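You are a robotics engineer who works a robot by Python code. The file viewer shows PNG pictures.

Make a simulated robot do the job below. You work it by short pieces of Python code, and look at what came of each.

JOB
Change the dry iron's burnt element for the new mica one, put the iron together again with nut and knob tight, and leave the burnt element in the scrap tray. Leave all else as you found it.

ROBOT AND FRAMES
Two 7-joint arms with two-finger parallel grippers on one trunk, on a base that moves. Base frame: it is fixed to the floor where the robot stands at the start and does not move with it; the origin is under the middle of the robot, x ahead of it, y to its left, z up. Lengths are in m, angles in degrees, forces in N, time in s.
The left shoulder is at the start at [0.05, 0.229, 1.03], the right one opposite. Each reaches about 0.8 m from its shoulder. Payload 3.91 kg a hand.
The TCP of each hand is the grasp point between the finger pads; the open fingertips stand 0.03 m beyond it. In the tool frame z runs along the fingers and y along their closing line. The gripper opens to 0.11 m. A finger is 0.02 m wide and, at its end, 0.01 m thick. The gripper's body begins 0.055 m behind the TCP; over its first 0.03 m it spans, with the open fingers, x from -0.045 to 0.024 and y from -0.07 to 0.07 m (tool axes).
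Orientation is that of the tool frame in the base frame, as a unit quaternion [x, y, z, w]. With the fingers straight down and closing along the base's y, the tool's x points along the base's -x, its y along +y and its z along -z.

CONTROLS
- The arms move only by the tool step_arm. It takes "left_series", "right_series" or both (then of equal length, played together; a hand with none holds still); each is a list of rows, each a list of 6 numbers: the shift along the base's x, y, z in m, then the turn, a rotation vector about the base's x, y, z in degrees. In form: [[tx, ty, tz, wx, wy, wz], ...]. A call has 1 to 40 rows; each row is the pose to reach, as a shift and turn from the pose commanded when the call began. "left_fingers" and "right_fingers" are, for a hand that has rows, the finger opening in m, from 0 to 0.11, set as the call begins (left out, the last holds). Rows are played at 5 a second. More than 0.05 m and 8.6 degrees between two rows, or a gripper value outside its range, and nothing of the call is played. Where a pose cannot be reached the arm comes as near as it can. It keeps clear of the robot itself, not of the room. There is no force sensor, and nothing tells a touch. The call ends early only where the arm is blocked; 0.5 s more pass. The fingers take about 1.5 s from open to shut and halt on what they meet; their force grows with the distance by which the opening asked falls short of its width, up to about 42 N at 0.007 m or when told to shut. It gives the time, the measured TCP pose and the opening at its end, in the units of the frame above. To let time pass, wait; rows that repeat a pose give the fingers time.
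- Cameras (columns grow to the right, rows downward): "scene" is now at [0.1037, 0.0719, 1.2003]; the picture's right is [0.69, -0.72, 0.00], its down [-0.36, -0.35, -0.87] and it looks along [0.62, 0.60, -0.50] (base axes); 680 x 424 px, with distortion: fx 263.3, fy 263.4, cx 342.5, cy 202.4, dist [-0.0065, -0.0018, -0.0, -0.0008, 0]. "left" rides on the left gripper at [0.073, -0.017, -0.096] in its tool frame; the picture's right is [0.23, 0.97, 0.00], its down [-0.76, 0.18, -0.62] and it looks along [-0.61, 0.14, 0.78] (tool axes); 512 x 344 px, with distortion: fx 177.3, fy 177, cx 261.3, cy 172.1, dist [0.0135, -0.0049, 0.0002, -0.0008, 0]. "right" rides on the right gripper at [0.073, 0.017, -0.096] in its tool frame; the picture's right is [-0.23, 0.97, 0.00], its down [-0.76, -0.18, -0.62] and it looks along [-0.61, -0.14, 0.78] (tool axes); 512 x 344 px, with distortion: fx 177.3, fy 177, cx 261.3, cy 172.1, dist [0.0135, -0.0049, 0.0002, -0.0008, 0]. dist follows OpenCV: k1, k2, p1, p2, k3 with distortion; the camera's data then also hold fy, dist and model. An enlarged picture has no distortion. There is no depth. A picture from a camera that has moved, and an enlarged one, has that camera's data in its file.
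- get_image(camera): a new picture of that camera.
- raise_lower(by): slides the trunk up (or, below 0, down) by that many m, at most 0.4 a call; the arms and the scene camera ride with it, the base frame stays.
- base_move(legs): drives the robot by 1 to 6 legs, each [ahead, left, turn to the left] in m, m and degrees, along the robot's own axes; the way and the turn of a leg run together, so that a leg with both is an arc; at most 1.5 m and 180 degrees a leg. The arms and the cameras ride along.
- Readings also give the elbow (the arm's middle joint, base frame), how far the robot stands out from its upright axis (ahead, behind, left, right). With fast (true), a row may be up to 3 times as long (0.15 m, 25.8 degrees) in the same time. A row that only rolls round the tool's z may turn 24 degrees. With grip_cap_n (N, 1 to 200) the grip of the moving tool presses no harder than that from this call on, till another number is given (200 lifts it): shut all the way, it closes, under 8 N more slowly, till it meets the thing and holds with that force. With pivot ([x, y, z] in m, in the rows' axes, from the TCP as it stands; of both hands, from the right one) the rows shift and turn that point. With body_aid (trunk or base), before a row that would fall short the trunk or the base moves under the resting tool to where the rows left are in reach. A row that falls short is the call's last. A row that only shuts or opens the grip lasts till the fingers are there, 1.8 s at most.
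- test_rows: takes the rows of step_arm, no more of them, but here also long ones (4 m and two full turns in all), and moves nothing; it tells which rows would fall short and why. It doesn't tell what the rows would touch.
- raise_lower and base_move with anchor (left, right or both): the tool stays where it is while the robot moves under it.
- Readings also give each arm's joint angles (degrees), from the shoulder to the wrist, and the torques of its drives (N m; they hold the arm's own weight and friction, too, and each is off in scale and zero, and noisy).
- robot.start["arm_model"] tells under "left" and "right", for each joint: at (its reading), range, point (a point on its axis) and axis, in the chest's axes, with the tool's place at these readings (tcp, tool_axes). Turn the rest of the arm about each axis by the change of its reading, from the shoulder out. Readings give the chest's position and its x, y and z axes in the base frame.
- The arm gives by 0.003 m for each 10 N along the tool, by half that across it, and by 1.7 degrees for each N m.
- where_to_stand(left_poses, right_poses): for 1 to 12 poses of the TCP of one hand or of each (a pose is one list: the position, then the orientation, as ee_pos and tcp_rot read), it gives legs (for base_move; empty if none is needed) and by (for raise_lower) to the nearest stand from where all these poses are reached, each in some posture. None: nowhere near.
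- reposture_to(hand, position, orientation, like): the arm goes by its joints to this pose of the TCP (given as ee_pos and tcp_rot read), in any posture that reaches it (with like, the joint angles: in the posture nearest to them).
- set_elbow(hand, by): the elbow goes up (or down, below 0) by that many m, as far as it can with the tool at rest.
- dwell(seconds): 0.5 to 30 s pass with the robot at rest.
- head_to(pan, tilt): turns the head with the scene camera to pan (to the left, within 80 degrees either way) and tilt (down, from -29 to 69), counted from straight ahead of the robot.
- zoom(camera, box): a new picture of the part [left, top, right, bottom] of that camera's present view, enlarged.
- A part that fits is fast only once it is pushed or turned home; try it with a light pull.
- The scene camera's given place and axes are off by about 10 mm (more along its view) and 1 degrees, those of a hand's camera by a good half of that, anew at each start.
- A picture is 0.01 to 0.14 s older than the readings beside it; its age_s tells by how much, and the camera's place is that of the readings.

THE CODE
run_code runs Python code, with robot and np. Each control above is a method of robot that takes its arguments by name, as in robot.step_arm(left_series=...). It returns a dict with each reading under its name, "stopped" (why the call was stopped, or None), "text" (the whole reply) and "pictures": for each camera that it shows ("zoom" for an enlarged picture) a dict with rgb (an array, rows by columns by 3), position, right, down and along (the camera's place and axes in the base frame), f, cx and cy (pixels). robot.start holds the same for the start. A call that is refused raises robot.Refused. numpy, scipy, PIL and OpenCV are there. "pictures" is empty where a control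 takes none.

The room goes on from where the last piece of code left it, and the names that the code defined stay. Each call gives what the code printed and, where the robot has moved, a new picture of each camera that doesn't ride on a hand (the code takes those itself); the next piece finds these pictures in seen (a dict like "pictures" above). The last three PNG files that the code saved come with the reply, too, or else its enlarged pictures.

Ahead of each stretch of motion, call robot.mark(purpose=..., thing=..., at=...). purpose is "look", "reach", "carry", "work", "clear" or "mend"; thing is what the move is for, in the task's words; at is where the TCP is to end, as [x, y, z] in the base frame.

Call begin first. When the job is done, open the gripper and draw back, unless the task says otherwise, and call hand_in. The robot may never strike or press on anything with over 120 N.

Request:
begin()

```text
The code runs in /workdir/runs/start0.
t: 0.0
left_ee_pos: [0.2826, 0.4021, 1.0577]
left_tcp_rot: [0.0, 1.0, 0.0, 0.0]
left_finger_gap: 0.1098
left_joint angles: [23.2, 117.0, 3.4, 114.7, 125.4, -103.2, 24.0]
left_joint torques: [4.34, 8.28, 4.73, -2.6, -0.09, 0.0, -0.06]
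left_elbow: [0.0104, 0.5048, 1.168]
right_ee_pos: [0.4425, 0.029, 1.0258]
right_tcp_rot: [0.001, 1.0, 0.0, 0.001]
right_finger_gap: 0.1098
right_joint angles: [106.3, 5.5, -77.0, 76.1, -77.1, 107.6, -105.6]
right_joint torques: [13.33, 2.5, 7.42, -0.6, 0.03, -0.16, -0.17]
right_elbow: [0.3475, -0.242, 1.1208]
trunk travel left (down, up): [-0.25, 0.253]
robot x, y, heading: [-0.0019, -0.0019, 0.1]
stands out: [0.487, 0.295, 0.576, 0.304]
chest position: [-0.0005, 0.0, 1.0291]
chest axes: [[1.0, 0.0, 0.0], [0.0, 1.0, 0.0], [0.0, 0.0, 1.0]]
head pan, tilt: [44.0, 30.1]
at 0 s; pictures: scene
```

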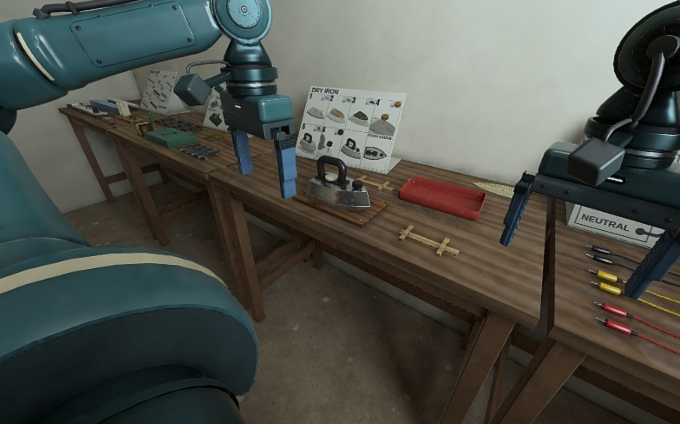

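```python
print(robot.start.keys())
print(robot.start["arm_model"])
p=robot.start['pictures']['scene']
print({k:v for k,v in p.items() if k!='rgb'})
from PIL import Image
r=robot.zoom(camera='scene',box=[290,80,410,180]); Image.fromarray(r['pictures']['zoom']['rgb']).save('a.png')
print(r['text'])
r=robot.zoom(camera='scene',box=[285,145,405,235]); Image.fromarray(r['pictures']['zoom']['rgb']).save('b.png')
r=robot.zoom(camera='scene',box=[380,160,540,270]); Image.fromarray(r['pictures']['zoom']['rgb']).save('c.png')
```

```text
dict_keys(['stopped', 'text', 't', 'left_ee_pos', 'left_tcp_rot', 'left_finger_gap', 'left_joint angles', 'left_joint torques', 'left_elbow', 'right_ee_pos', 'right_tcp_rot', 'right_finger_gap', 'right_joint angles', 'right_joint torques', 'right_elbow', 'trunk travel left (down, up)', 'robot x, y, heading', 'stands out', 'chest position', 'chest axes', 'head pan, tilt', 'pictures', 'arm_model'])
{'left': {'at': [23.24, 117.04, 3.45, 114.67, 125.4, -103.2, 24.01], 'range': [[-66.0, 170.0], [-23.0, 147.0], [-147.0, 147.0], [2.0, 144.0], [-164.0, 164.0], [-115.0, 115.0], [-172.0, 172.0]], 'point': [[0.05, 0.1646, 0.0], [0.05, 0.229, 0.0], [0.0333, 0.3118, 0.0388], [0.0123, 0.5046, 0.1384], [0.1019, 0.4825, 0.1716], [0.2833, 0.4016, 0.2182], [0.2833, 0.4016, 0.1632]], 'axis': [[0.0, -1.0, 0.0], [0.9188, 0.0, 0.3947], [0.1794, -0.8907, -0.4177], [0.4062, 0.4538, -0.7932], [-0.8891, 0.3966, -0.2284], [-0.4072, -0.9134, -0.0008], [-0.0005, -0.0006, 1.0]], 'slides': [False, False, False, False, False, False, False], 'tcp': [0.2833, 0.4017, 0.0282], 'tool_axes': [[-1.0, 0.0002, -0.0005], [0.0002, 1.0, 0.0006], [0.0005, 0.0006, -1.0]]}, 'right': {'at': [106.31, 5.53, -76.98, 76.05, -77.1, 107.62, -105.6], 'range': [[-66.0, 170.0], [-23.0, 147.0], [-147.0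, 147.0], [2.0, 144.0], [-164.0, 164.0], [-115.0, 115.0], [-172.0, 172.0]], 'point': [[0.05, -0.1646, 0.0], [0.05, -0.229, 0.0], [0.1388, -0.238, 0.026], [0.3467, -0.2395, 0.0915], [0.3897, -0.1579, 0.1248], [0.442, 0.0293, 0.1866], [0.442, 0.0293, 0.1316]], 'axis': [[0.0, -1.0, 0.0], [0.2808, 0.0, -0.9598], [0.9553, -0.0964, 0.2795], [-0.2944, -0.2243, 0.929], [0.2564, 0.9179, 0.3028], [-0.9631, 0.269, 0.0], [0.0, 0.0001, -1.0]], 'slides': [False, False, False, False, False, False, False], 'tcp': [0.442, 0.0294, -0.0034], 'tool_axes': [[-1.0, 0.0002, 0.0], [0.0002, 1.0, 0.0001], [0.0, 0.0001, -1.0]]}}
{'position': array([0.1037, 0.0719, 1.2003]), 'right': array([ 0.6948, -0.7192,  0.    ]), 'down': array([-0.3605, -0.3482, -0.8653]), 'along': array([ 0.6224,  0.6012, -0.5012]), 'f': 263.3, 'cx': 342.5, 'cy': 202.4, 'fy': 263.4, 'dist': array([-0.0065, -0.0018, -0.    , -0.0008,  0.    ]), 'model': 'radial', 'age_s': 0.096}
4.23 times; it has an f, cx and cy of its own
at 0 s; pictures: a.png, b.png, c.png
```

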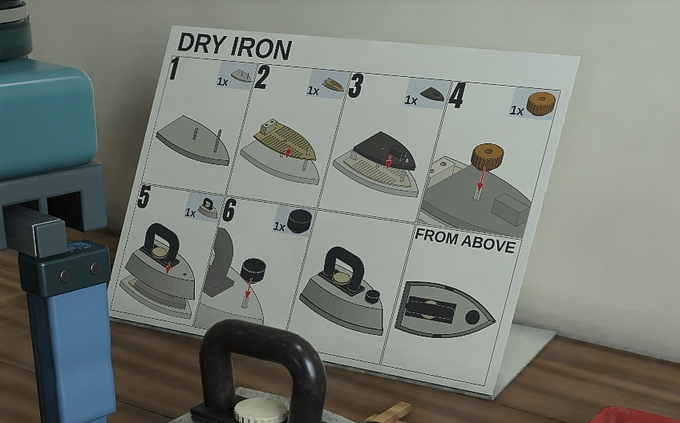

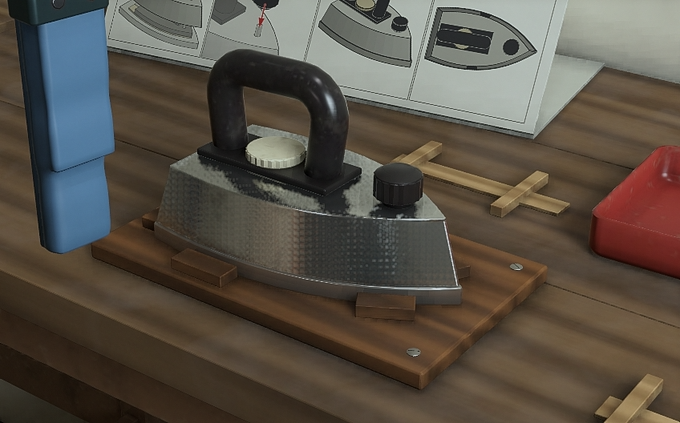

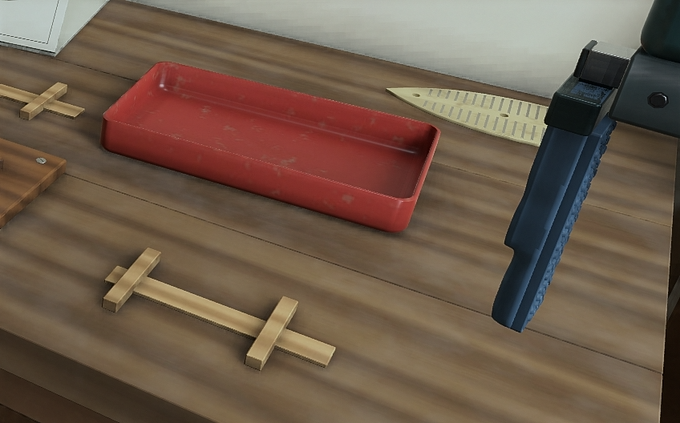

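```python
def Z(box,name,cam='scene'):
    r=robot.zoom(camera=cam,box=box); p=r['pictures']['zoom']; Image.fromarray(p['rgb']).save(name); return p
Z([305,88,365,128],'a.png');Z([350,88,410,138],'b.png');Z([300,120,400,175],'c.png')
```

```text
at 0 s; pictures: a.png, b.png, c.png
```

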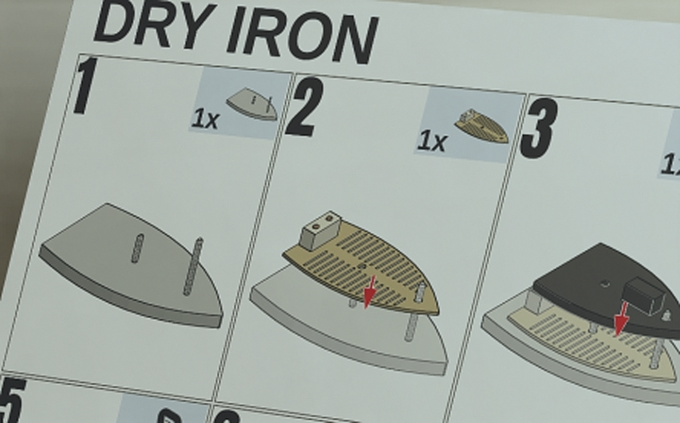

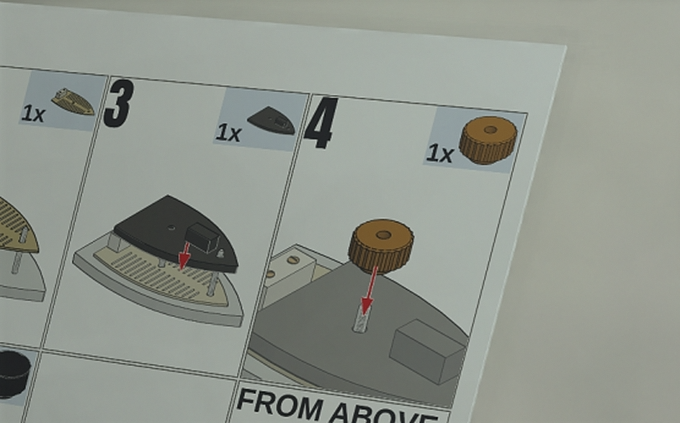

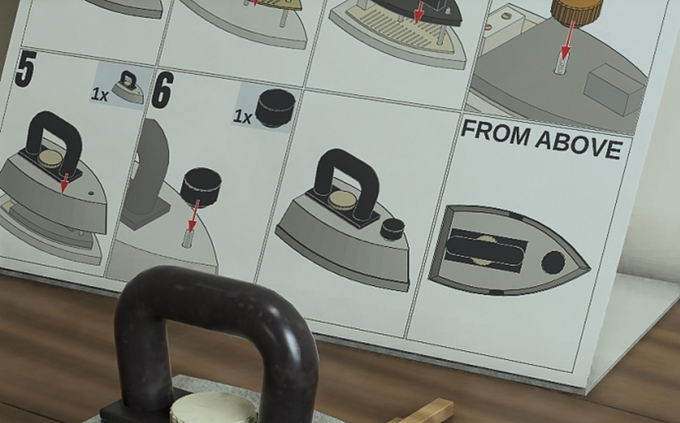

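```python
def G(cam,name):
    r=robot.get_image(camera=cam); p=r['pictures'][cam]; Image.fromarray(p['rgb']).save(name); return p
pl=G('left','a.png'); pr=G('right','b.png')
for p in (pl,pr): print({k:v for k,v in p.items() if k!='rgb'})
```

```text
{'position': array([0.2098, 0.385 , 1.1533]), 'right': array([-0.2267,  0.974 ,  0.0015]), 'down': array([0.7613, 0.1762, 0.6241]), 'along': array([ 0.6076,  0.1427, -0.7814]), 'f': 177.3, 'cx': 261.3, 'cy': 172.1, 'fy': 177.0, 'dist': array([ 0.0135, -0.0049,  0.0002, -0.0008,  0.    ]), 'model': 'radial', 'age_s': 0.089}
{'position': array([0.3688, 0.0464, 1.1217]), 'right': array([ 2.272e-01,  9.739e-01, -2.000e-04]), 'down': array([ 0.7615, -0.1775,  0.6234]), 'along': array([ 0.6071, -0.1417, -0.7819]), 'f': 177.3, 'cx': 261.3, 'cy': 172.1, 'fy': 177.0, 'dist': array([ 0.0135, -0.0049,  0.0002, -0.0008,  0.    ]), 'model': 'radial', 'age_s': 0.112}
at 0 s; pictures: a.png, b.png
```

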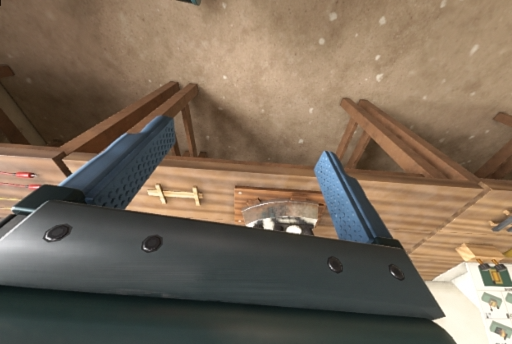

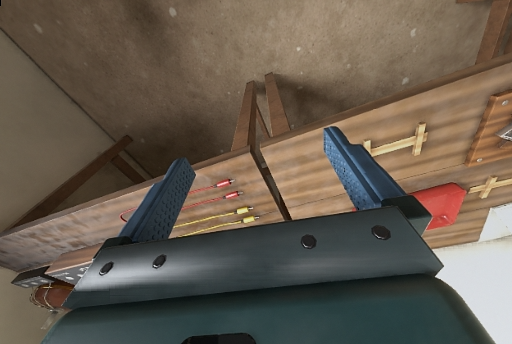

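```python
import cv2
from scipy.spatial.transform import Rotation as R
np.set_printoptions(precision=4,suppress=True)
def ray(p,u,v):
    fy=p.get('fy',p['f'])
    x=(u-p['cx'])/p['f']; y=(v-p['cy'])/fy
    if p.get('dist') is not None:
        K=np.array([[p['f'],0,p['cx']],[0,fy,p['cy']],[0,0,1]])
        x,y=cv2.undistortPoints(np.array([[[u,v]]],float),K,np.array(p['dist'],float))[0,0]
    d=x*np.array(p['right'])+y*np.array(p['down'])+np.array(p['along'])
    return np.array(p['position']),d/np.linalg.norm(d)
def onz(p,u,v,z):
    o,d=ray(p,u,v); return o+d*(z-o[2])/d[2]
def proj(p,X):
    X=np.array(X,float)-p['position']; x=X@p['right']/(X@p['along']); y=X@p['down']/(X@p['along'])
    if p.get('dist') is not None:
        k1,k2,p1,p2,k3=p['dist']; r2=x*x+y*y; k=1+k1*r2+k2*r2*r2+k3*r2**3
        x,y=x*k+2*p1*x*y+p2*(r2+2*x*x), y*k+p1*(r2+2*y*y)+2*p2*x*y
    return np.array([x*p['f']+p['cx'],y*p.get('fy',p['f'])+p['cy']])
def tri(*obs):
    A=np.zeros((3,3));b=np.zeros(3);rs=[]
    for p,u,v in obs:
        o,d=ray(p,u,v);M=np.eye(3)-np.outer(d,d);A+=M;b+=M@o;rs.append((o,M))
    X=np.linalg.solve(A,b)
    return X,[round(float(np.linalg.norm(M@(X-o))),4) for o,M in rs]
zl=Z([130,160,330,260],'a.png','left')
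zr=Z([350,70,512,230],'b.png','right')
zs=Z([285,145,485,275],'c.png')
print(zl['rgb'].shape,zr['rgb'].shape,zs['rgb'].shape)
print({k:v for k,v in zl.items() if k!='rgb'})
```

```text
(346, 512, 3) (346, 512, 3) (423, 680, 3)
{'position': array([0.2098, 0.385 , 1.1533]), 'right': array([-0.2267,  0.974 ,  0.0015]), 'down': array([0.7613, 0.1762, 0.6241]), 'along': array([ 0.6076,  0.1427, -0.7814]), 'f': 456.2, 'cx': 335.2, 'cy': 75.4, 'age_s': 0.089}
at 0 s; pictures: a.png, b.png, c.png
```

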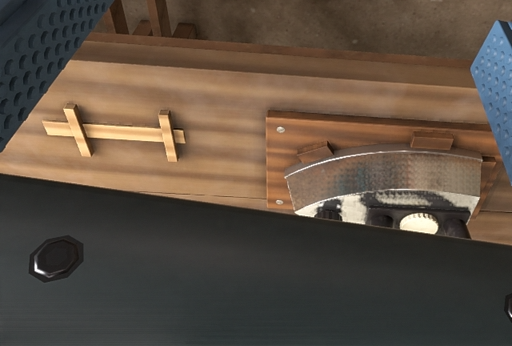

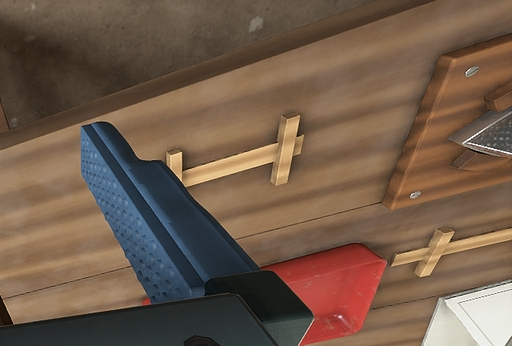

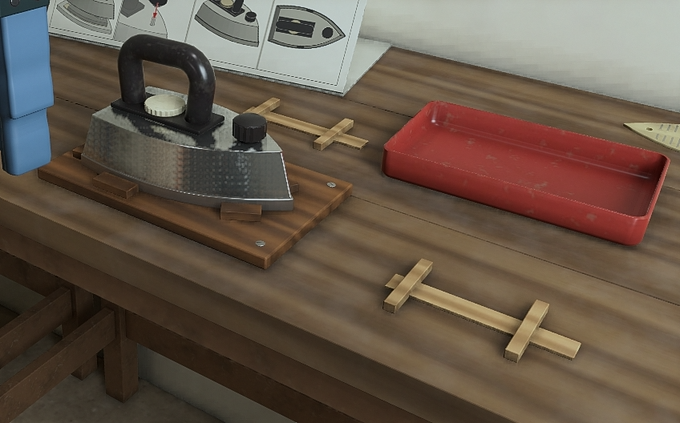

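```python
print(tri((zl,280.5,129.5),(zr,472,71.5),(zs,260,243.5)))
print(tri((zl,279.5,202),(zr,415.5,194.5),(zs,331,184.5)))
print(tri((zl,280.5,129.5),(zr,472,71.5)))
print(tri((zl,279.5,202),(zr,415.5,194.5)))
print('dial',tri((zl,420,224),(zs,165,103)))
```

```text
(array([0.5401, 0.4122, 0.8294]), [0.0059, 0.0081, 0.0128])
(array([0.6578, 0.4293, 0.8287]), [0.0061, 0.009, 0.0143])
(array([0.5456, 0.407 , 0.8277]), [0.0016, 0.0016])
(array([0.6647, 0.4242, 0.8275]), [0.001, 0.001])
dial (array([0.5547, 0.5476, 0.9048]), [0.0028, 0.0028])
at 0 s; pictures: none, as the robot has not moved
```

```python
s0=robot.start['pictures']['scene']
zt=0.815
for n,(u,v,z) in dict(board_fl=(38,170,.828),board_fr=(267,258,.828),board_br=(353,184,.828),tip=(292,200,.84),knob=(249,120,.93),rack1a=(390,280,zt),rack1b=(578,350,zt),rack2b=(366,143,zt),rack2a=(245,118,zt),tray_fl=(384,172,zt),tray_fr=(637,245,zt),tray_br=(670,157,.845),el_tip=(624,123,zt),card_r=(346,96,zt),edge1=(100,260,zt),edge2=(450,400,zt)).items():
    print(n,onz(zs,u,v,z))
for n,(u,v,z) in dict(r1a=(42,127,zt),r1b=(186,137,zt),c1a=(70,107,zt),c1b=(87,155,zt),c2a=(165,114,zt),c2b=(172,160,zt),bfr=(267,116,.828),e1=(100,57,zt),e2=(400,82,zt),tip=(285,175,.84),heel=(482,155,.84)).items():
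    print(n,onz(zl,u,v,z))
print(robot.where_to_stand.__doc__)
```

```text
board_fl [0.4857 0.6447 0.828 ]
board_fr [0.5231 0.4073 0.828 ]
board_br [0.6617 0.4262 0.828 ]
tip [0.5873 0.4354 0.84  ]
knob [0.5335 0.4384 0.93  ]
rack1a [0.5802 0.3333 0.815 ]
rack1b [0.6008 0.1976 0.815 ]
rack2b [0.7571 0.4768 0.815 ]
rack2a [0.7171 0.6005 0.815 ]
tray_fl [0.7196 0.431  0.815 ]
tray_fr [0.7586 0.2167 0.815 ]
tray_br [0.87   0.2368 0.845 ]
el_tip [0.9799 0.3112 0.815 ]
card_r [0.8364 0.5577 0.815 ]
edge1 [0.4448 0.5114 0.815 ]
edge2 [0.4985 0.2356 0.815 ]
r1a [0.6088 0.1648 0.815 ]
r1b [0.5903 0.3113 0.815 ]
c1a [0.5724 0.1967 0.815 ]
c1b [0.6438 0.2059 0.815 ]
c2a [0.5608 0.2895 0.815 ]
c2b [0.6312 0.2971 0.815 ]
bfr [0.5276 0.3907 0.828 ]
e1 [0.5005 0.2314 0.815 ]
e2 [0.4667 0.5093 0.815 ]
tip [0.5976 0.4209 0.84  ]
heel [0.521 0.612 0.84 ]
None
at 0 s; pictures: none, as the robot has not moved
```

```python
ze=Z([460,165,540,215],'a.png')
Z([130,180,520,424],'b.png')
def quat(yaw,tilt=0):
    # fingers down; yaw about base z; tilt leans the fingers forward
    return (R.from_euler('z',yaw,degrees=True)*R.from_euler('y',-tilt,degrees=True)*R.from_quat([0,1,0,0])).as_quat().tolist()
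r=robot.where_to_stand(right_poses=[[0.99,0.15,0.85]+quat(8),[0.57,0.6,0.87]+quat(8)])
print(r['text'])
r=robot.where_to_stand(right_poses=[[0.99,0.15,0.85]+quat(8,30),[0.57,0.6,0.87]+quat(8)])
print(r['text'])
r=robot.where_to_stand(right_poses=[[0.59,0.47,0.95]+quat(8)],left_poses=[[0.57,0.56,1.0]+quat(8)])
print(r['text'])
```

```text
legs: [[0.3, 0.3, 0.0], [0.0, 0.0, 60.0]]
by: -0.1
legs: [[0.3, 0.375, 0.0], [0.0, 0.0, 15.0]]
by: 0.0
legs: [[0.3, 0.3, 0.0]]
by: 0.0
at 0 s; pictures: scene, a.png, b.png
```

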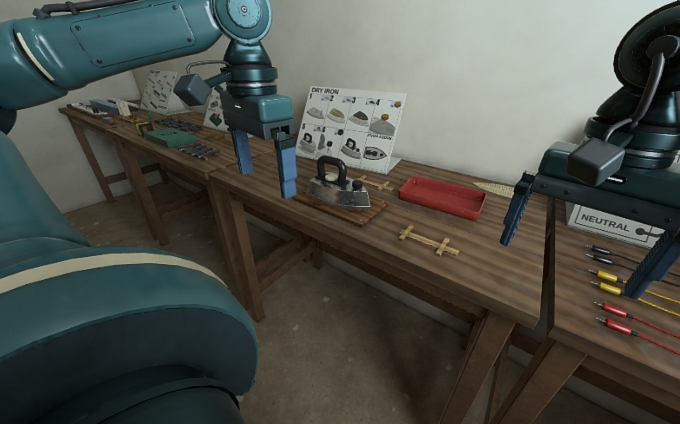

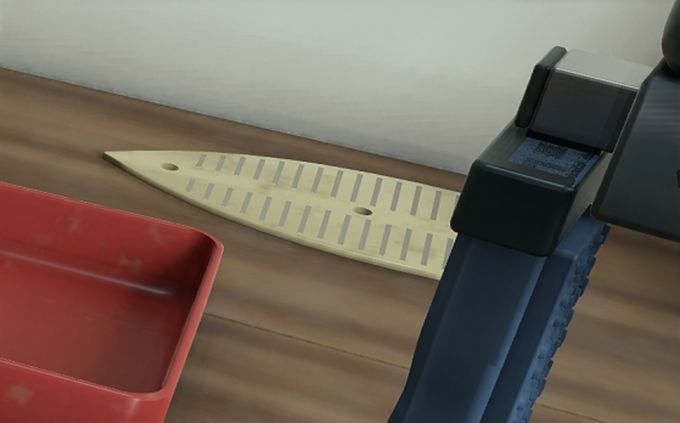

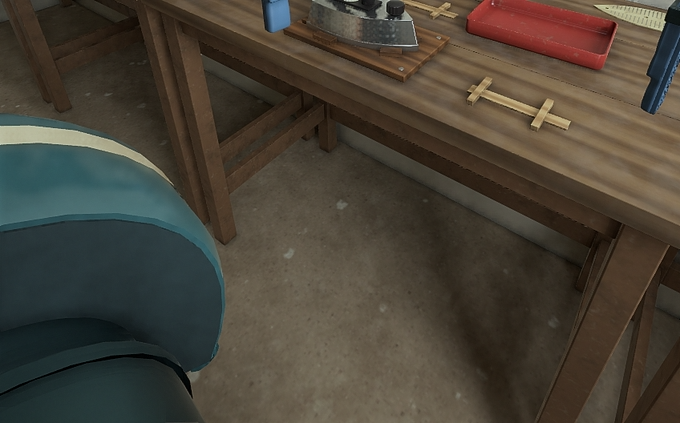

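```python
print('legs',onz(pl,345,100,0),onz(pl,352,105,0),onz(pl,193,86,0),onz(pl,178,85,0), onz(s0,258,320,0), onz(pr,272,73,0))
print('corners',onz(pl,57,158,zt),onz(pl,478,184,zt),onz(s0,209,173,zt),onz(s0,538,319,zt), onz(pr,254,147,zt))
print('wall',onz(ze,0,67,zt),onz(ze,470,174,zt))
print('el',onz(ze,104,153,zt+.003),onz(ze,169,166,zt+.003),onz(ze,363,211,zt+.003))
AM=robot.start['arm_model']
def fk(hand,q,full=False):
    m=AM[hand]; Rm=np.eye(3); t=np.zeros(3); pts=[];axs=[]
    for i in range(7):
        a=Rm@np.array(m['axis'][i]); a/=np.linalg.norm(a); p=Rm@np.array(m['point'][i])+t
        pts.append(p);axs.append(a)
        Ri=R.from_rotvec(a*np.radians(q[i]-m['at'][i])).as_matrix()
        Rm=Ri@Rm; t=Ri@(t-p)+p
    P=Rm@np.array(m['tcp'])+t; Rt=Rm@np.array(m['tool_axes']).T
    return (P,Rt,np.array(pts),np.array(axs)) if full else (P,Rt)
def ik(hand,P,Rt,q0,it=150):
    q=np.array(q0,float); rg=np.array(AM[hand]['range'])
    for _ in range(it):
        p,r,pts,axs=fk(hand,q,True)
        e=np.r_[P-p,0.2*R.from_matrix(Rt@r.T).as_rotvec()]
        if np.linalg.norm(e)<1e-4: break
        J=np.vstack([np.cross(axs,p-pts).T,0.2*axs.T])
        dq=J.T@np.linalg.solve(J@J.T+1e-4*np.eye(6),e)
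        dq=np.degrees(dq); dq*=min(1,10/np.abs(dq).max())
        q=np.clip(q+dq,rg[:,0],rg[:,1])
    return q,np.linalg.norm(e)
for h in ('left','right'):
    for e in (2,10,20,30):
        q=np.array(AM[h]['at']);q[3]=e
        _,_,pts,_=fk(h,q,True);print(h,e,np.linalg.norm(pts[5]-pts[1]))
```

```text
legs [0.4237 0.9757 0.    ] [0.4417 1.035  0.    ] [0.5564 0.0492 0.    ] [ 0.5713 -0.0373  0.    ] [0.4254 0.9862 0.    ] [0.5633 0.0625 0.    ]
corners [ 0.5372 -0.0134  0.815 ] [0.3853 0.9979 0.815 ] [0.3991 1.0292 0.815 ] [0.5301 0.0318 0.815 ] [ 0.5414 -0.0088  0.815 ]
wall [1.0332 0.3759 0.815 ] [1.0584 0.2006 0.815 ]
el [0.9713 0.3089 0.818 ] [0.9771 0.2862 0.818 ] [0.9883 0.2197 0.818 ]
left 2 0.6106833745187148
left 10 0.6112467159435957
left 20 0.6077653583195084
left 30 0.5996598087843806
right 2 0.6105940175568132
right 10 0.6111525727211701
right 20 0.6076658879112165
right 30 0.5995557774487216
at 0 s; pictures: none, as the robot has not moved
```

```python
robot.mark(purpose='look',thing='bench with the dry iron',at=[0.4425,0.029,1.0258])
r=robot.head_to(pan=0,tilt=58)
print(r['text'])
s1=r['pictures'].get('scene') or robot.get_image(camera='scene')['pictures']['scene']
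print({k:v for k,v in s1.items() if k!='rgb'})
print(onz(pl,195,3,0.2),onz(pl,195,3,0.3))
```

```text
t: 1.5
left_ee_pos: [0.2826, 0.4021, 1.0577]
left_tcp_rot: [0.0, 1.0, 0.0, 0.0]
left_finger_gap: 0.1098
left_joint angles: [23.2, 117.0, 3.5, 114.7, 125.4, -103.2, 24.0]
left_joint torques: [4.27, 8.23, 4.65, -2.71, -0.1, 0.03, -0.05]
left_elbow: [0.0104, 0.5048, 1.168]
right_ee_pos: [0.4425, 0.0289, 1.0258]
right_tcp_rot: [0.001, 1.0, 0.0, 0.001]
right_finger_gap: 0.1098
right_joint angles: [106.3, 5.5, -77.0, 76.0, -77.1, 107.6, -105.6]
right_joint torques: [13.17, 2.11, 7.37, -0.73, -0.02, -0.13, -0.16]
right_elbow: [0.3443, -0.2396, 1.1205]
trunk travel left (down, up): [-0.25, 0.253]
robot x, y, heading: [-0.0019, -0.0019, 0.1]
stands out: [0.487, 0.295, 0.576, 0.304]
chest position: [-0.0005, 0.0, 1.0291]
chest axes: [[1.0, 0.0, 0.0], [0.0, 1.0, 0.0], [0.0, 0.0, 1.0]]
head pan, tilt: [0.0, 58.0]
{'position': array([ 0.1062, -0.    ,  1.1554]), 'right': array([-0.0007, -1.    ,  0.    ]), 'down': array([-0.8481,  0.0006, -0.5298]), 'along': array([ 0.5298, -0.0004, -0.8481]), 'f': 263.3, 'cx': 342.5, 'cy': 202.4, 'fy': 263.4, 'dist': array([-0.0065, -0.0018, -0.    , -0.0008,  0.    ]), 'model': 'radial', 'age_s': 0.102}
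[0.1892 0.1181 0.2   ] [0.1914 0.1461 0.3   ]
at 2 s; pictures: scene
```

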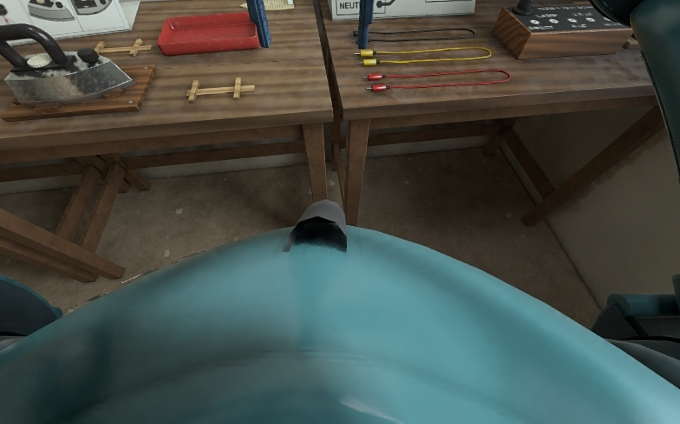

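```python
z1=Z([0,10,170,125],'a.png')
z2=Z([215,0,335,70],'b.png')
z3=Z([290,140,400,225],'c.png') if False else None
```

```text
at 2 s; pictures: a.png, b.png
```

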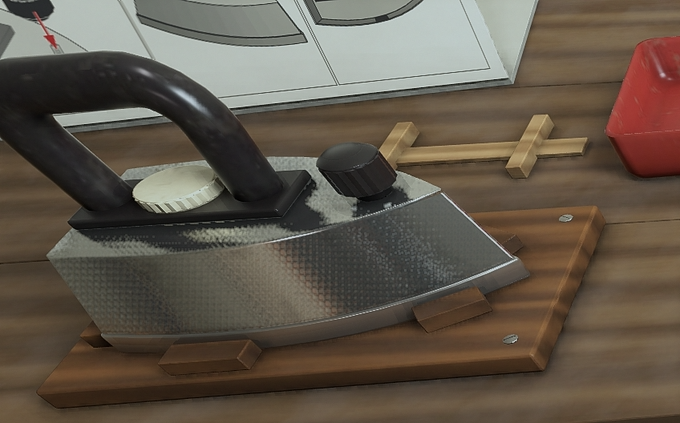

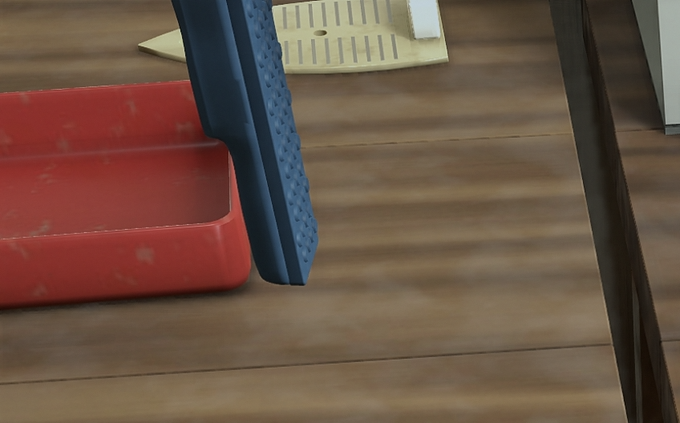

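```python
print('screws',onz(z1,510,339,.828),onz(z1,566,218,.828))
print('el tip',onz(z2,137,45,.818),'hole',onz(z2,321,33,.818),'heel near',onz(z2,448,60,.818),'block',onz(z2,427,38,.818))
# iron mid-plane through the dial and the tip
A=np.array([0.556,0.548]);B=np.array([0.5976,0.4209]);n2=np.array([-(B-A)[1],(B-A)[0]]);n2/=np.linalg.norm(n2)
def onmid(p,u,v):
    o,d=ray(p,u,v); t=((A-o[:2])@n2)/(d[:2]@n2); return o+t*d
print(n2,np.degrees(np.arctan2(n2[1],n2[0])))
for n,(u,v) in dict(dial=(175,186),knob=(347,156),tiptop=(441,191),tip=(517,258),handle=(90,55)).items(): print(n,onmid(z1,u,v))
for n,(u,v) in dict(dial=(165,103),knob=(249,120),tiptop=(281,152),tip=(292,200),handle=(165,39)).items(): print(n,onmid(zs,u,v))
```

```text
screws [0.5415 0.4118 0.828 ] [0.6557 0.4267 0.828 ]
el tip [0.9803 0.2945 0.818 ] hole [0.9938 0.2036 0.818 ] heel near [0.9635 0.1359 0.818 ] block [0.9881 0.1489 0.818 ]
[0.9504 0.3111] 18.123340892907997
dial [0.5607 0.5335 0.9008]
knob [0.5846 0.4606 0.9025]
tiptop [0.5932 0.4345 0.88  ]
tip [0.5968 0.4235 0.8398]
handle [0.5655 0.519  0.9562]
dial [0.5553 0.5502 0.901 ]
knob [0.5791 0.4773 0.9013]
tiptop [0.5881 0.45   0.8787]
tip [0.5918 0.4387 0.8367]
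handle [0.5557 0.5489 0.9578]
at 2 s; pictures: none, as the robot has not moved
```

```python
def Rtool(yaw,tilt=0): return R.from_quat(quat(yaw,tilt)).as_matrix()
def chk(hand,base,zc,P,yaw,q0,tilt=0):
    Rb=R.from_euler('z',base[2],degrees=True).as_matrix()
    Pc=Rb.T@(np.array(P)-np.array([base[0],base[1],zc])); Rt=Rb.T@Rtool(yaw,tilt)
    q,e=ik(hand,Pc,Rt,q0); return q,e
base=(0.215,0.31,40)
for zc in (1.03,1.07,1.11):
    print(zc)
    q=AM['right']['at']
    for n,P,y in [('knob',(0.585,0.467,0.915),18),('knob up',(0.585,0.467,1.0),18),('nut',(0.565,0.53,0.885),18),('tray',(0.79,0.24,0.87),8),('el',(0.985,0.15,0.85),8)]:
        q,e=chk('right',base,zc,P,y,q); print(' R',n,q.round(0),round(e,4))
    q=AM['left']['at']
    for n,P,y in [('handle',(0.555,0.55,0.955),60),('handle',(0.555,0.55,0.955),108),('up',(0.555,0.55,1.05),108),('down',(0.52,0.78,0.95),108)]:
        q,e=chk('left',base,zc,P,y,q); print(' L',n,q.round(0),round(e,4))
```

```text
1.03
 R knob [ 95.  38. -81. 115. -81.  99. -80.] 0.0
 R knob up [104.  35. -76. 109. -72. 107. -80.] 0.0
 R nut [ 93.  26. -85. 105. -86.  95. -78.] 0.0
 R tray [  90.   81.  -84.  106.  -88.   95. -123.] 0.0
 R el [  89.   62.  -86.   41.  -93.   92. -169.] 0.0
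 L handle [-66. 147.  85.  96. 112. -87. 102.] 0.1611
 L handle [-66. 147.  85.  96. 112. -87. 150.] 0.1611
 L up [-60. 147.  90.  88. 119. -96. 147.] 0.1715
 L down [-66. 147.  73.  77. 111. -90. 113.] 0.0322
1.07
 R knob [ 91.  38. -85. 117. -86.  95. -80.] 0.0
 R knob up [100.  37. -78. 112. -76. 103. -80.] 0.0
 R nut [ 89.  26. -88. 106. -91.  92. -78.] 0.0
 R tray [  86.   82.  -88.  107.  -91.   89. -123.] 0.0
 R el [  85.   62.  -88.   41.  -90.   87. -169.] 0.0
 L handle [-66. 147.  80.  98. 110. -81. 103.] 0.1633
 L handle [-66. 147.  80.  98. 110. -81. 151.] 0.1633
 L up [-65. 147.  90.  92. 115. -94. 149.] 0.1657
 L down [-66. 147.  67.  80. 112. -83. 113.] 0.0345
1.11
 R knob [ 87.  39. -88. 117. -92.  91. -80.] 0.0
 R knob up [ 96.  38. -81. 115. -80.  99. -80.] 0.0
 R nut [ 85.  26. -91. 106. -95.  88. -78.] 0.0
 R tray [  83.   81.  -92.  106.  -93.   82. -123.] 0.0
 R el [  81.   60.  -91.   39.  -86.   81. -170.] 0.0
 L handle [-66. 147.  75. 100. 107. -76. 104.] 0.1705
 L handle [-66. 147.  75. 100. 107. -76. 152.] 0.1704
 L up [-66. 147.  86.  95. 112. -89. 150.] 0.1615
 L down [-66. 147.  61.  81. 112. -76. 113.] 0.044
at 2 s; pictures: none, as the robot has not moved
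```

```python
robot.mark(purpose='reach',thing='dry iron (stand at the bench)',at=[0.535,0.616,1.066])
r=robot.raise_lower(by=0.04)
r=robot.base_move(legs=[[0.315,0.222,40]])
print(r['text'])
```

```text
t: 5.3
left_ee_pos: [0.1786, 0.7976, 1.0989]
left_tcp_rot: [-0.339, 0.941, 0.0, 0.002]
left_finger_gap: 0.1098
left_joint angles: [23.2, 117.1, 3.6, 114.5, 125.5, -103.2, 24.0]
left_joint torques: [3.82, 8.61, 4.73, -2.41, -0.14, 0.05, -0.04]
left_elbow: [-0.0943, 0.7032, 1.21]
right_ee_pos: [0.5378, 0.6129, 1.0674]
right_tcp_rot: [-0.339, 0.941, 0.0, -0.001]
right_finger_gap: 0.1098
right_joint angles: [106.4, 5.5, -77.0, 76.0, -77.0, 107.7, -105.6]
right_joint torques: [12.86, 2.79, 7.43, -0.24, -0.05, -0.27, -0.2]
right_elbow: [0.6391, 0.3449, 1.1622]
trunk travel left (down, up): [-0.29, 0.213]
robot x, y, heading: [0.2172, 0.3075, 39.7]
stands out: [0.487, 0.295, 0.576, 0.304]
chest position: [0.2167, 0.3086, 1.0683]
chest axes: [[0.7694, 0.6387, 0.0002], [-0.6387, 0.7694, 0.0003], [0.0, -0.0004, 1.0]]
head pan, tilt: [-0.1, 58.0]
at 5 s; pictures: scene
```

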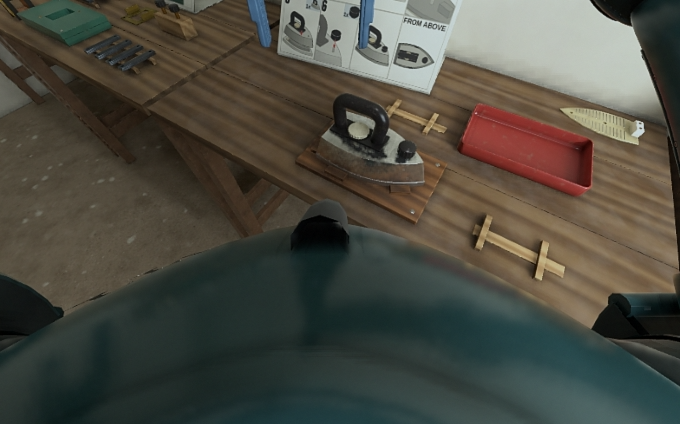

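```python
S=r
s2=seen['scene']
z4=Z([290,85,450,225],'a.png')
pr2=G('right','b.png')
z5=Z([550,92,660,160],'c.png')
print({k:v for k,v in pr2.items() if k!='rgb'})
print({k:v for k,v in z4.items() if k!='rgb'})
```

```text
{'position': array([0.4714, 0.5792, 1.1636]), 'right': array([-0.448 ,  0.8941,  0.0004]), 'down': array([0.699 , 0.3498, 0.6238]), 'along': array([ 0.5575,  0.2797, -0.7816]), 'f': 177.3, 'cx': 261.3, 'cy': 172.1, 'fy': 177.0, 'dist': array([ 0.0135, -0.0049,  0.0002, -0.0008,  0.    ]), 'model': 'radial', 'age_s': 0.096}
{'position': array([0.2989, 0.3753, 1.1949]), 'right': array([ 0.638 , -0.77  , -0.0003]), 'down': array([-0.6531, -0.5409, -0.53  ]), 'along': array([ 0.4079,  0.3383, -0.848 ]), 'f': 794.3, 'cx': 256.3, 'cy': 355.1, 'age_s': 0.113}
at 5 s; pictures: a.png, b.png, c.png
```

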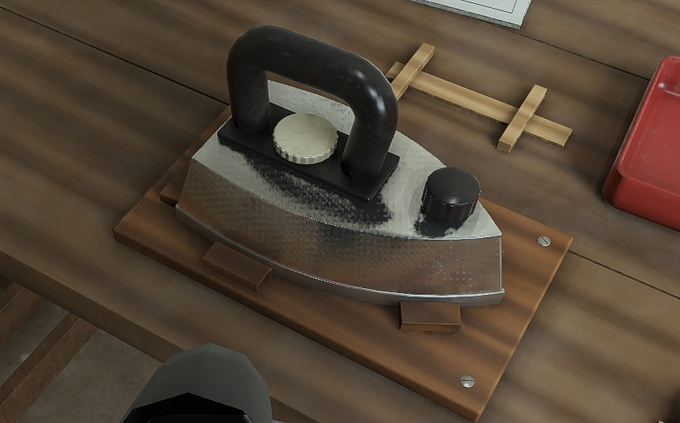

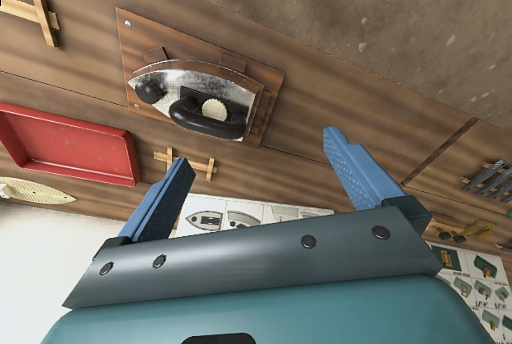

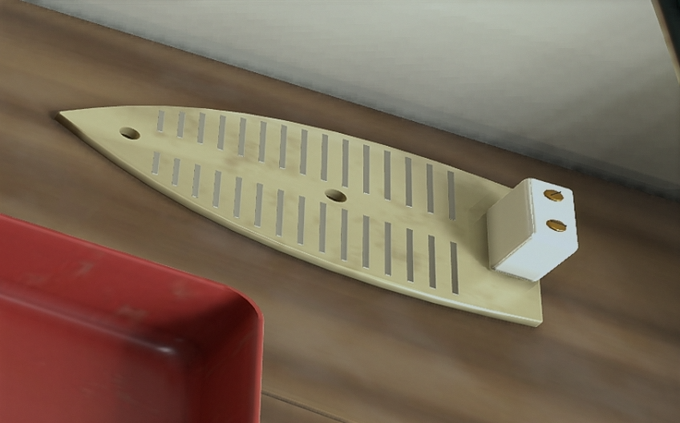

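```python
zr1=Z([105,5,295,150],'a.png','right')
zf1=Z([140,145,225,202],'b.png','right')
zf2=Z([305,115,390,172],'c.png','right')
def rd(r,h):
    return np.array(r[h+'_ee_pos'],float),R.from_quat(r[h+'_tcp_rot'])
P,Q=rd(S,'right')
print(S['right_ee_pos'],S['right_tcp_rot'])
Rm=Q.as_matrix()
print(Rm.T@(pr2['position']-P),Rm.T@pr2['right'],Rm.T@pr2['down'],Rm.T@pr2['along'])
for sy,zz in ((-1,zf1),(1,zf2)):
    for x in (-.01,.01):
        for y in (.0549,.0649):
            print(sy,x,y,proj(zz,P+Rm@np.array([x,sy*y,.03])))
```

```text
[0.5378, 0.6129, 1.0674] [-0.339, 0.941, 0.0, -0.001]
[ 0.0728  0.0165 -0.0961] [-0.2251  0.9744 -0.0002] [-0.7603 -0.1759 -0.6254] [-0.6093 -0.1406  0.7804]
-1 -0.01 0.0549 [386.4275 141.9474]
-1 -0.01 0.0649 [324.1608 153.9308]
-1 0.01 0.0549 [324.8787  28.7645]
-1 0.01 0.0649 [258.0727  42.8089]
1 -0.01 0.0549 [155.4308 176.6126]
1 -0.01 0.0649 [233.267  161.6327]
1 0.01 0.0549 [157.5797  36.4595]
1 0.01 0.0649 [242.7448  18.5554]
at 5 s; pictures: a.png, b.png, c.png
```

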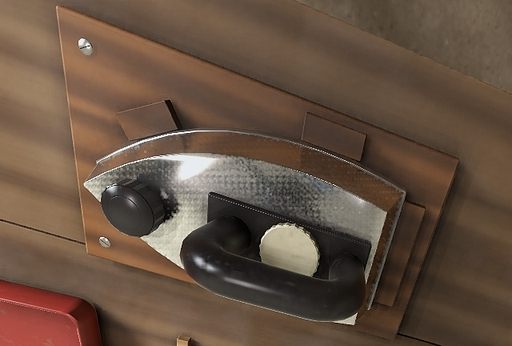

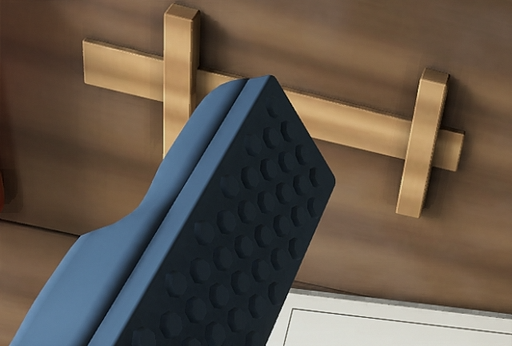

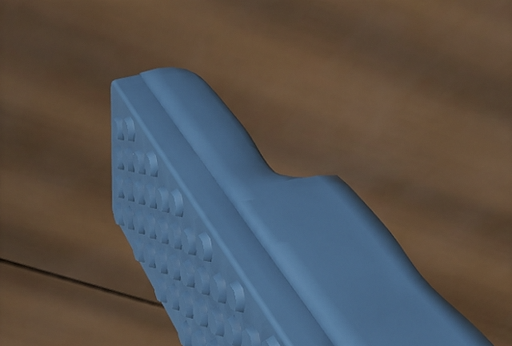

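```python
from scipy.optimize import least_squares
def mount(h):
    s=1 if h=='right' else -1
    az=np.radians(13.08)*s; cz=0.7811; sz=np.sqrt(1-cz*cz)
    al=np.array([-sz*np.cos(az),-sz*np.sin(az),cz]); ri=np.array([-np.sin(az),np.cos(az),0]); dn=np.cross(al,ri)
    return np.array([0.0729,0.0168*s,-0.0959]),np.c_[ri,dn,al]
def camR(p):
    M=np.c_[p['right'],p['down'],p['along']]; u,_,vt=np.linalg.svd(M); return u@vt
def toolpose(p,h):
    t,M=mount(h); Rt=camR(p)@M.T; return np.array(p['position'])-Rt@t,Rt
CAL={c:np.zeros(6) for c in ('scene','left','right')}
def fix(p,cam,c=None):
    c=CAL[cam] if c is None else c
    M=camR(p); q=dict(p); q['position']=np.array(p['position'])+M@c[:3]
    M2=M@R.from_rotvec(c[3:]).as_matrix(); q['right'],q['down'],q['along']=M2.T; return q
OBS=[]  # (name,cam,pic,u,v,sigma px)
FOBS=[] # (hand,pic,gap,sx,sy,u,v)
def ob(cam,p,s=1.5,**k):
    for n,(u,v) in k.items(): OBS.append((n,cam,{a:b for a,b in p.items() if a!='rgb'},u,v,s))
PTS={}
def ba(verbose=True):
    names=sorted({o[0] for o in OBS if sum(1 for x in OBS if x[0]==o[0])>1})
    obs=[o for o in OBS if o[0] in names]
    X0=[PTS[n] if n in PTS else tri(*[(fix(o[2],o[1]),o[3],o[4]) for o in obs if o[0]==n])[0] for n in names]
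    cams=['scene','left','right']
    x0=np.r_[np.concatenate([CAL[c] for c in cams]),0,0,0,np.ravel(X0)]
    sig={'scene':[.008,.008,.015,.015,.015,.015],'left':[.005,.005,.008,.009,.009,.009],'right':[.005,.005,.008,.009,.009,.009]}
    def res(x,det=False):
        C={c:x[6*i:6*i+6] for i,c in enumerate(cams)}; f=x[18:21]; X=x[21:].reshape(-1,3); out=[];D=[]
        for n,c,p,u,v,s in obs:
            q=fix(p,c,C[c]); Xn=X[names.index(n)]; dist=np.linalg.norm(Xn-q['position'])
            e=proj(q,Xn)-[u,v]; k=dist/p['f']
            st=np.sqrt(s*s+(0.0003/k)**2+(0.001*p['f'])**2)
            out+=list(e/st); D.append((n,c,(e*k*1000).round(1)))
        for h,p,gap,sx,sy,u,v in FOBS:
            P,Rt=toolpose(p,h); Xn=P+Rt@np.array([sx*(.01+f[0]),sy*(gap/2+f[1]),.03+f[2]])
            e=proj(fix(p,h,C[h]),Xn)-[u,v]; k=0.15/p['f']; out+=list(e*k/0.0004); D.append(('finger',h,(e*k*1000).round(1)))
        for c in cams: out+=list(C[c]/sig[c])
        out+=list(f/[.0007,.0007,.001])
        return D if det else np.array(out)
    s=least_squares(res,x0,x_scale=0.01,loss='soft_l1',f_scale=2)
    for i,c in enumerate(cams): CAL[c]=s.x[6*i:6*i+6]
    cov=np.linalg.inv(s.jac.T@s.jac); sd=np.sqrt(np.diag(cov))
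    for i,n in enumerate(names): PTS[n]=s.x[21+3*i:24+3*i]
    if verbose:
        for i,c in enumerate(cams): print(c,(CAL[c][:3]*1000).round(1),np.degrees(CAL[c][3:]).round(2),'sd',(sd[6*i:6*i+3]*1000).round(1),np.degrees(sd[6*i+3:6*i+6]).round(2))
        print('finger',s.x[18:21]*1000,'cost',s.cost,len(s.fun))
        for i,n in enumerate(names): print(n,PTS[n],(sd[21+3*i:24+3*i]*1000).round(1))
        print([d for d in res(s.x,True) if np.abs(d[2]).max()>0.7])
ob('scene',zs,sA=(260,243.5),sB=(331,184.5),dial=(165,103),knob=(249,120),ctip=(281,152))
ob('scene',z1,sA=(510,339),sB=(566,218),dial=(175,186),knob=(347,156),ctip=(441,191))
ob('scene',z4,sA=(467,381.5),sB=(544,241),dial=(305,135),knob=(453,186),ctip=(501,236),r2a=(571.5,129.5))
ob('left',zl,sA=(280.5,129.5),sB=(279.5,202),dial=(420,224))
ob('right',zr,sA=(472,71.5),sB=(415.5,194.5))
ob('right',zr1,sA=(85,45.5),sB=(104.5,242),dial=(288,252),knob=(127,211),ctip=(84,184))
ob('right',zf1,r2a=(83,39.5))
FOBS+=[('right',zf1,.1098,1,-1,273,73),('right',zf1,.1098,-1,-1,337,182),('right',zf2,.1098,1,1,111,80),('right',zf2,.1098,-1,1,114,222)]
ba()
zf3=Z([125,100,210,157],'a.png','left')
zf4=Z([285,135,370,192],'b.png','left')
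z6=Z([370,125,440,185],'c.png')
```

```text
scene [  9.3   0.8 -15.1] [-0.01  0.54 -0.3 ] sd [2.3 1.9 1.7] [0.23 0.22 0.13]
left [1.1 1.7 5.1] [-0.06  0.18  0.21] sd [3.5 3.4 5.2] [0.4  0.4  0.43]
right [ 7.  -6.7  0.9] [-0.49 -0.29  0.12] sd [0.9 1.1 1.8] [0.39 0.31 0.1 ]
finger [ 0.1023  0.3964 -0.2335] cost 19.803302465628835 83
ctip [0.6037 0.4384 0.877 ] [1.9 1.9 2.5]
dial [0.5864 0.5613 0.8875] [2.2 1.4 2.9]
knob [0.5994 0.4711 0.8969] [1.9 1.7 2.6]
r2a [0.7633 0.4633 0.8233] [5.8 2.9 5.5]
sA [0.5459 0.4104 0.8262] [1.7 1.9 2.4]
sB [0.6656 0.4275 0.8254] [2.1 2.2 2.7]
[('sA', 'scene', array([0.8, 0.4])), ('sB', 'scene', array([ 1.4, -0.4])), ('knob', 'scene', array([ 1.3, -0.1])), ('ctip', 'scene', array([1.6, 0. ])), ('sB', 'scene', array([-0.4, -1.1])), ('r2a', 'scene', array([-4.3,  3.1])), ('dial', 'left', array([-1. ,  0.6])), ('sA', 'right', array([ 0.9, -0.6])), ('sB', 'right', array([-1.1,  0.8])), ('sB', 'right', array([ 1.9, -3.7])), ('ctip', 'right', array([ 1. , -1.2])), ('r2a', 'right', array([-0.8,  1.2]))]
at 5 s; pictures: a.png, b.png, c.png
```

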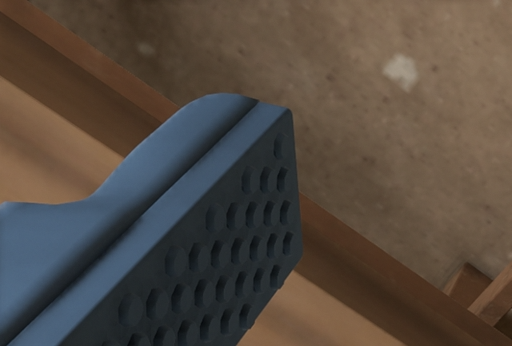

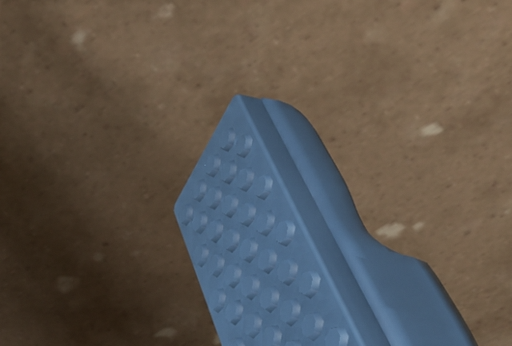

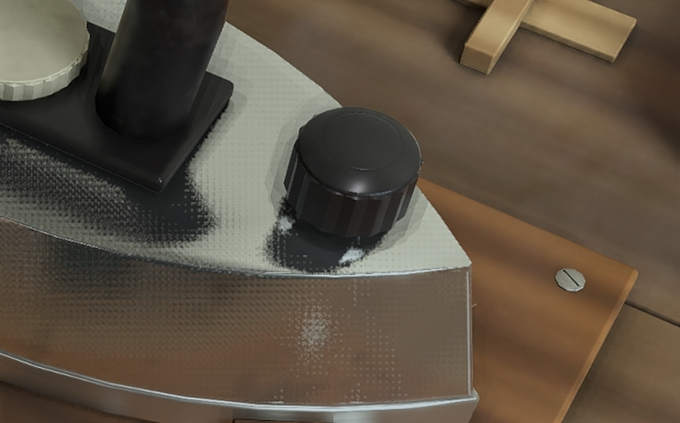

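```python
OBS[:]=[o for o in OBS if not(o[0]=='r2a' and o[1]=='right')]
ob('right',zf1,r2a=(84,83))
FOBS+=[('left',zf3,.1098,1,-1,293,108),('left',zf3,.1098,-1,-1,303,257),('left',zf4,.1098,1,1,238,94),('left',zf4,.1098,-1,1,173,209)]
ob('scene',z6,sB=(569.5,279),ctip=(471,266),knob=(360,145),hbF=(162,179),hbB=(233,82))
# down-weight the pictures from the first stand
for i,o in enumerate(OBS):
    if o[2]['position'][0]<0.25 or (o[1]=='right' and o[2]['position'][1]<0.1): OBS[i]=o[:5]+(4.0,)
ba()
zr2=Z([120,50,205,125],'a.png','right')
zr3=Z([180,70,280,150],'b.png','right')
z7=Z([312,88,402,170],'c.png')
```

```text
scene [  4.5   2.4 -17. ] [ 0.4   0.55 -0.53] sd [2.5 2.5 2.4] [0.29 0.29 0.16]
left [ 7.7 -2.2 10.8] [-0.64 -0.04 -0.32] sd [1.1 1.1 1.8] [0.37 0.38 0.2 ]
right [ 4.5 -4.5  1.5] [0.33 0.58 0.21] sd [0.9 1.1 1.9] [0.39 0.31 0.15]
finger [-0.1703  0.1339 -0.2701] cost 11.06283668556515 97
ctip [0.6004 0.4423 0.881 ] [1.8 1.9 2.7]
dial [0.5811 0.5633 0.8929] [2.1 1.4 3.2]
knob [0.5955 0.475  0.9018] [1.8 1.7 2.7]
r2a [0.7788 0.4695 0.8186] [4.4 2.5 4.2]
sA [0.5426 0.4144 0.8304] [1.7 2.  2.6]
sB [0.6623 0.432  0.8294] [2.3 2.2 2.9]
[('ctip', 'scene', array([1.2, 0.3])), ('dial', 'scene', array([-0.8, -0.5])), ('knob', 'scene', array([-1. , -0.3])), ('ctip', 'scene', array([ 1.1, -0.2])), ('knob', 'scene', array([ 0.3, -1. ])), ('sA', 'left', array([-1.3,  0.7])), ('sB', 'left', array([-1.4,  0.8])), ('dial', 'left', array([-2. ,  4.5])), ('sA', 'right', array([0.7, 1.3])), ('sB', 'right', array([-0.8,  3.1]))]
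at 5 s; pictures: a.png, b.png, c.png
```

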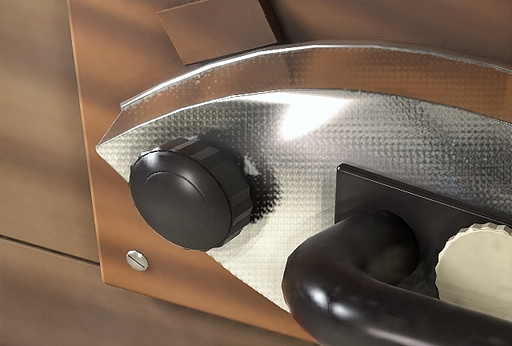

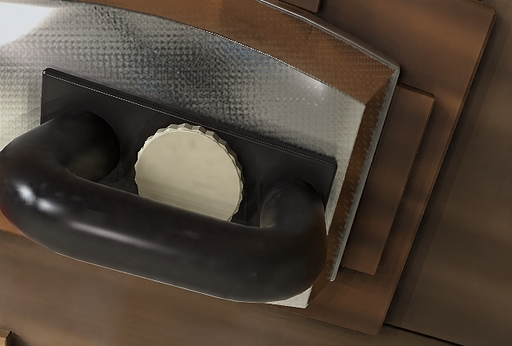

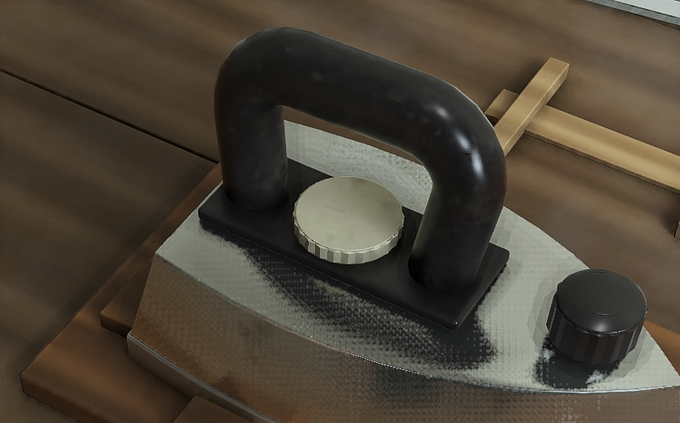

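```python
OBS[:]=[o for o in OBS if not(o[0]=='knob')]
ob('right',zr2,sB=(137,260),ctip=(96,148),knob=(177,203),hbF=(339,166))
ob('right',zr3,dial=(188,179),hbF=(45,70),hbF2=(334,158),cheel=(364,103))
ob('scene',z7,dial=(348.5,213),knob=(602,296),hbF=(457,324),hbF2=(199,210),cheel=(156,254),hbB=(508,251))
ob('scene',z6,knob=(360,143))
OBS[:]=[o for o in OBS if not(o[0]=='dial' and o[1]=='left')]
ba()
def intool(p,h,u,v,ax,val):
    P,Rt=toolpose(p,h); o,d=ray(fix(p,h),u,v); o=Rt.T@(o-P); d=Rt.T@d; return o+d*(val-o[ax])/d[ax]
for uv in [(111,80),(175,68),(275,174),(335,176),(430,295)]: print(intool(zf2,'right',*uv,0,.01))
for uv in [(402,210),(430,212),(433,222)]: print(intool(pr2,'right',*uv,0,.01))
f6=fix(z6,'scene'); f7=fix(z7,'scene')
print('knob d',np.linalg.norm(onz(f6,296,140,.897)-onz(f6,423,165,.897)))
print('post base',onz(f6,96,100,.885),onz(f6,203,100,.885),onz(f6,150,140,.885),onz(f7,409,262,.885),onz(f7,480,272,.885))
```

```text
scene [  3.5   1.1 -17.9] [ 0.36  0.53 -0.58] sd [2.1 2.5 2.3] [0.3  0.29 0.16]
left [ 7.3 -2.  11. ] [-0.53  0.1  -0.32] sd [1.1 1.1 1.8] [0.39 0.39 0.2 ]
right [ 4.  -4.9  1.6] [0.18 0.74 0.25] sd [0.9 1.1 1.9] [0.36 0.29 0.14]
finger [-0.1802  0.0822 -0.2198] cost 11.171644964325445 119
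cheel [0.5338 0.6093 0.8833] [1.5 1.  3.2]
ctip [0.6002 0.4437 0.8822] [1.6 1.6 2.5]
dial [0.5806 0.5644 0.8948] [1.7 1.  2.9]
hbB [0.2931 0.366  1.2095] [214.3  88.4 353.3]
hbF [0.5704 0.5117 0.8876] [1.5 1.1 2.7]
hbF2 [0.553  0.6069 0.8907] [1.7 1.  3.2]
knob [0.5949 0.4763 0.9045] [1.6 1.3 2.5]
r2a [0.7781 0.471  0.8198] [4.2 2.3 4.1]
sA [0.5428 0.4158 0.8308] [1.6 1.7 2.6]
sB [0.6623 0.4334 0.8301] [2.2 1.9 2.8]
[('dial', 'scene', array([-0.4, -0.9])), ('ctip', 'scene', array([ 1.4, -0.3])), ('sA', 'scene', array([1.1, 0.7])), ('sB', 'scene', array([0.8, 0.5])), ('dial', 'scene', array([-2. , -1.7])), ('ctip', 'scene', array([ 1.1, -0.2])), ('sA', 'left', array([-0.7,  2.1])), ('sB', 'left', array([-1. ,  2.6])), ('sA', 'right', array([1.6, 0.8])), ('sB', 'right', array([-0.1,  2.1])), ('finger', 'right', array([-0.1, -0.8]))]
[0.01   0.0549 0.0298]
[0.01   0.0623 0.0295]
[0.01   0.0637 0.0033]
[0.01   0.0684 0.001 ]
[ 0.01    0.0676 -0.0188]
[ 0.01    0.0626 -0.0477]
[ 0.01    0.0707 -0.0502]
[ 0.01    0.0689 -0.0542]
knob d 0.0294929317120234
post base [0.5841 0.5407 0.885 ] [0.6013 0.5207 0.885 ] [0.5818 0.5227 0.885 ] [0.5849 0.5411 0.885 ] [0.5966 0.5203 0.885 ]
at 5 s; pictures: none, as the robot has not moved
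```

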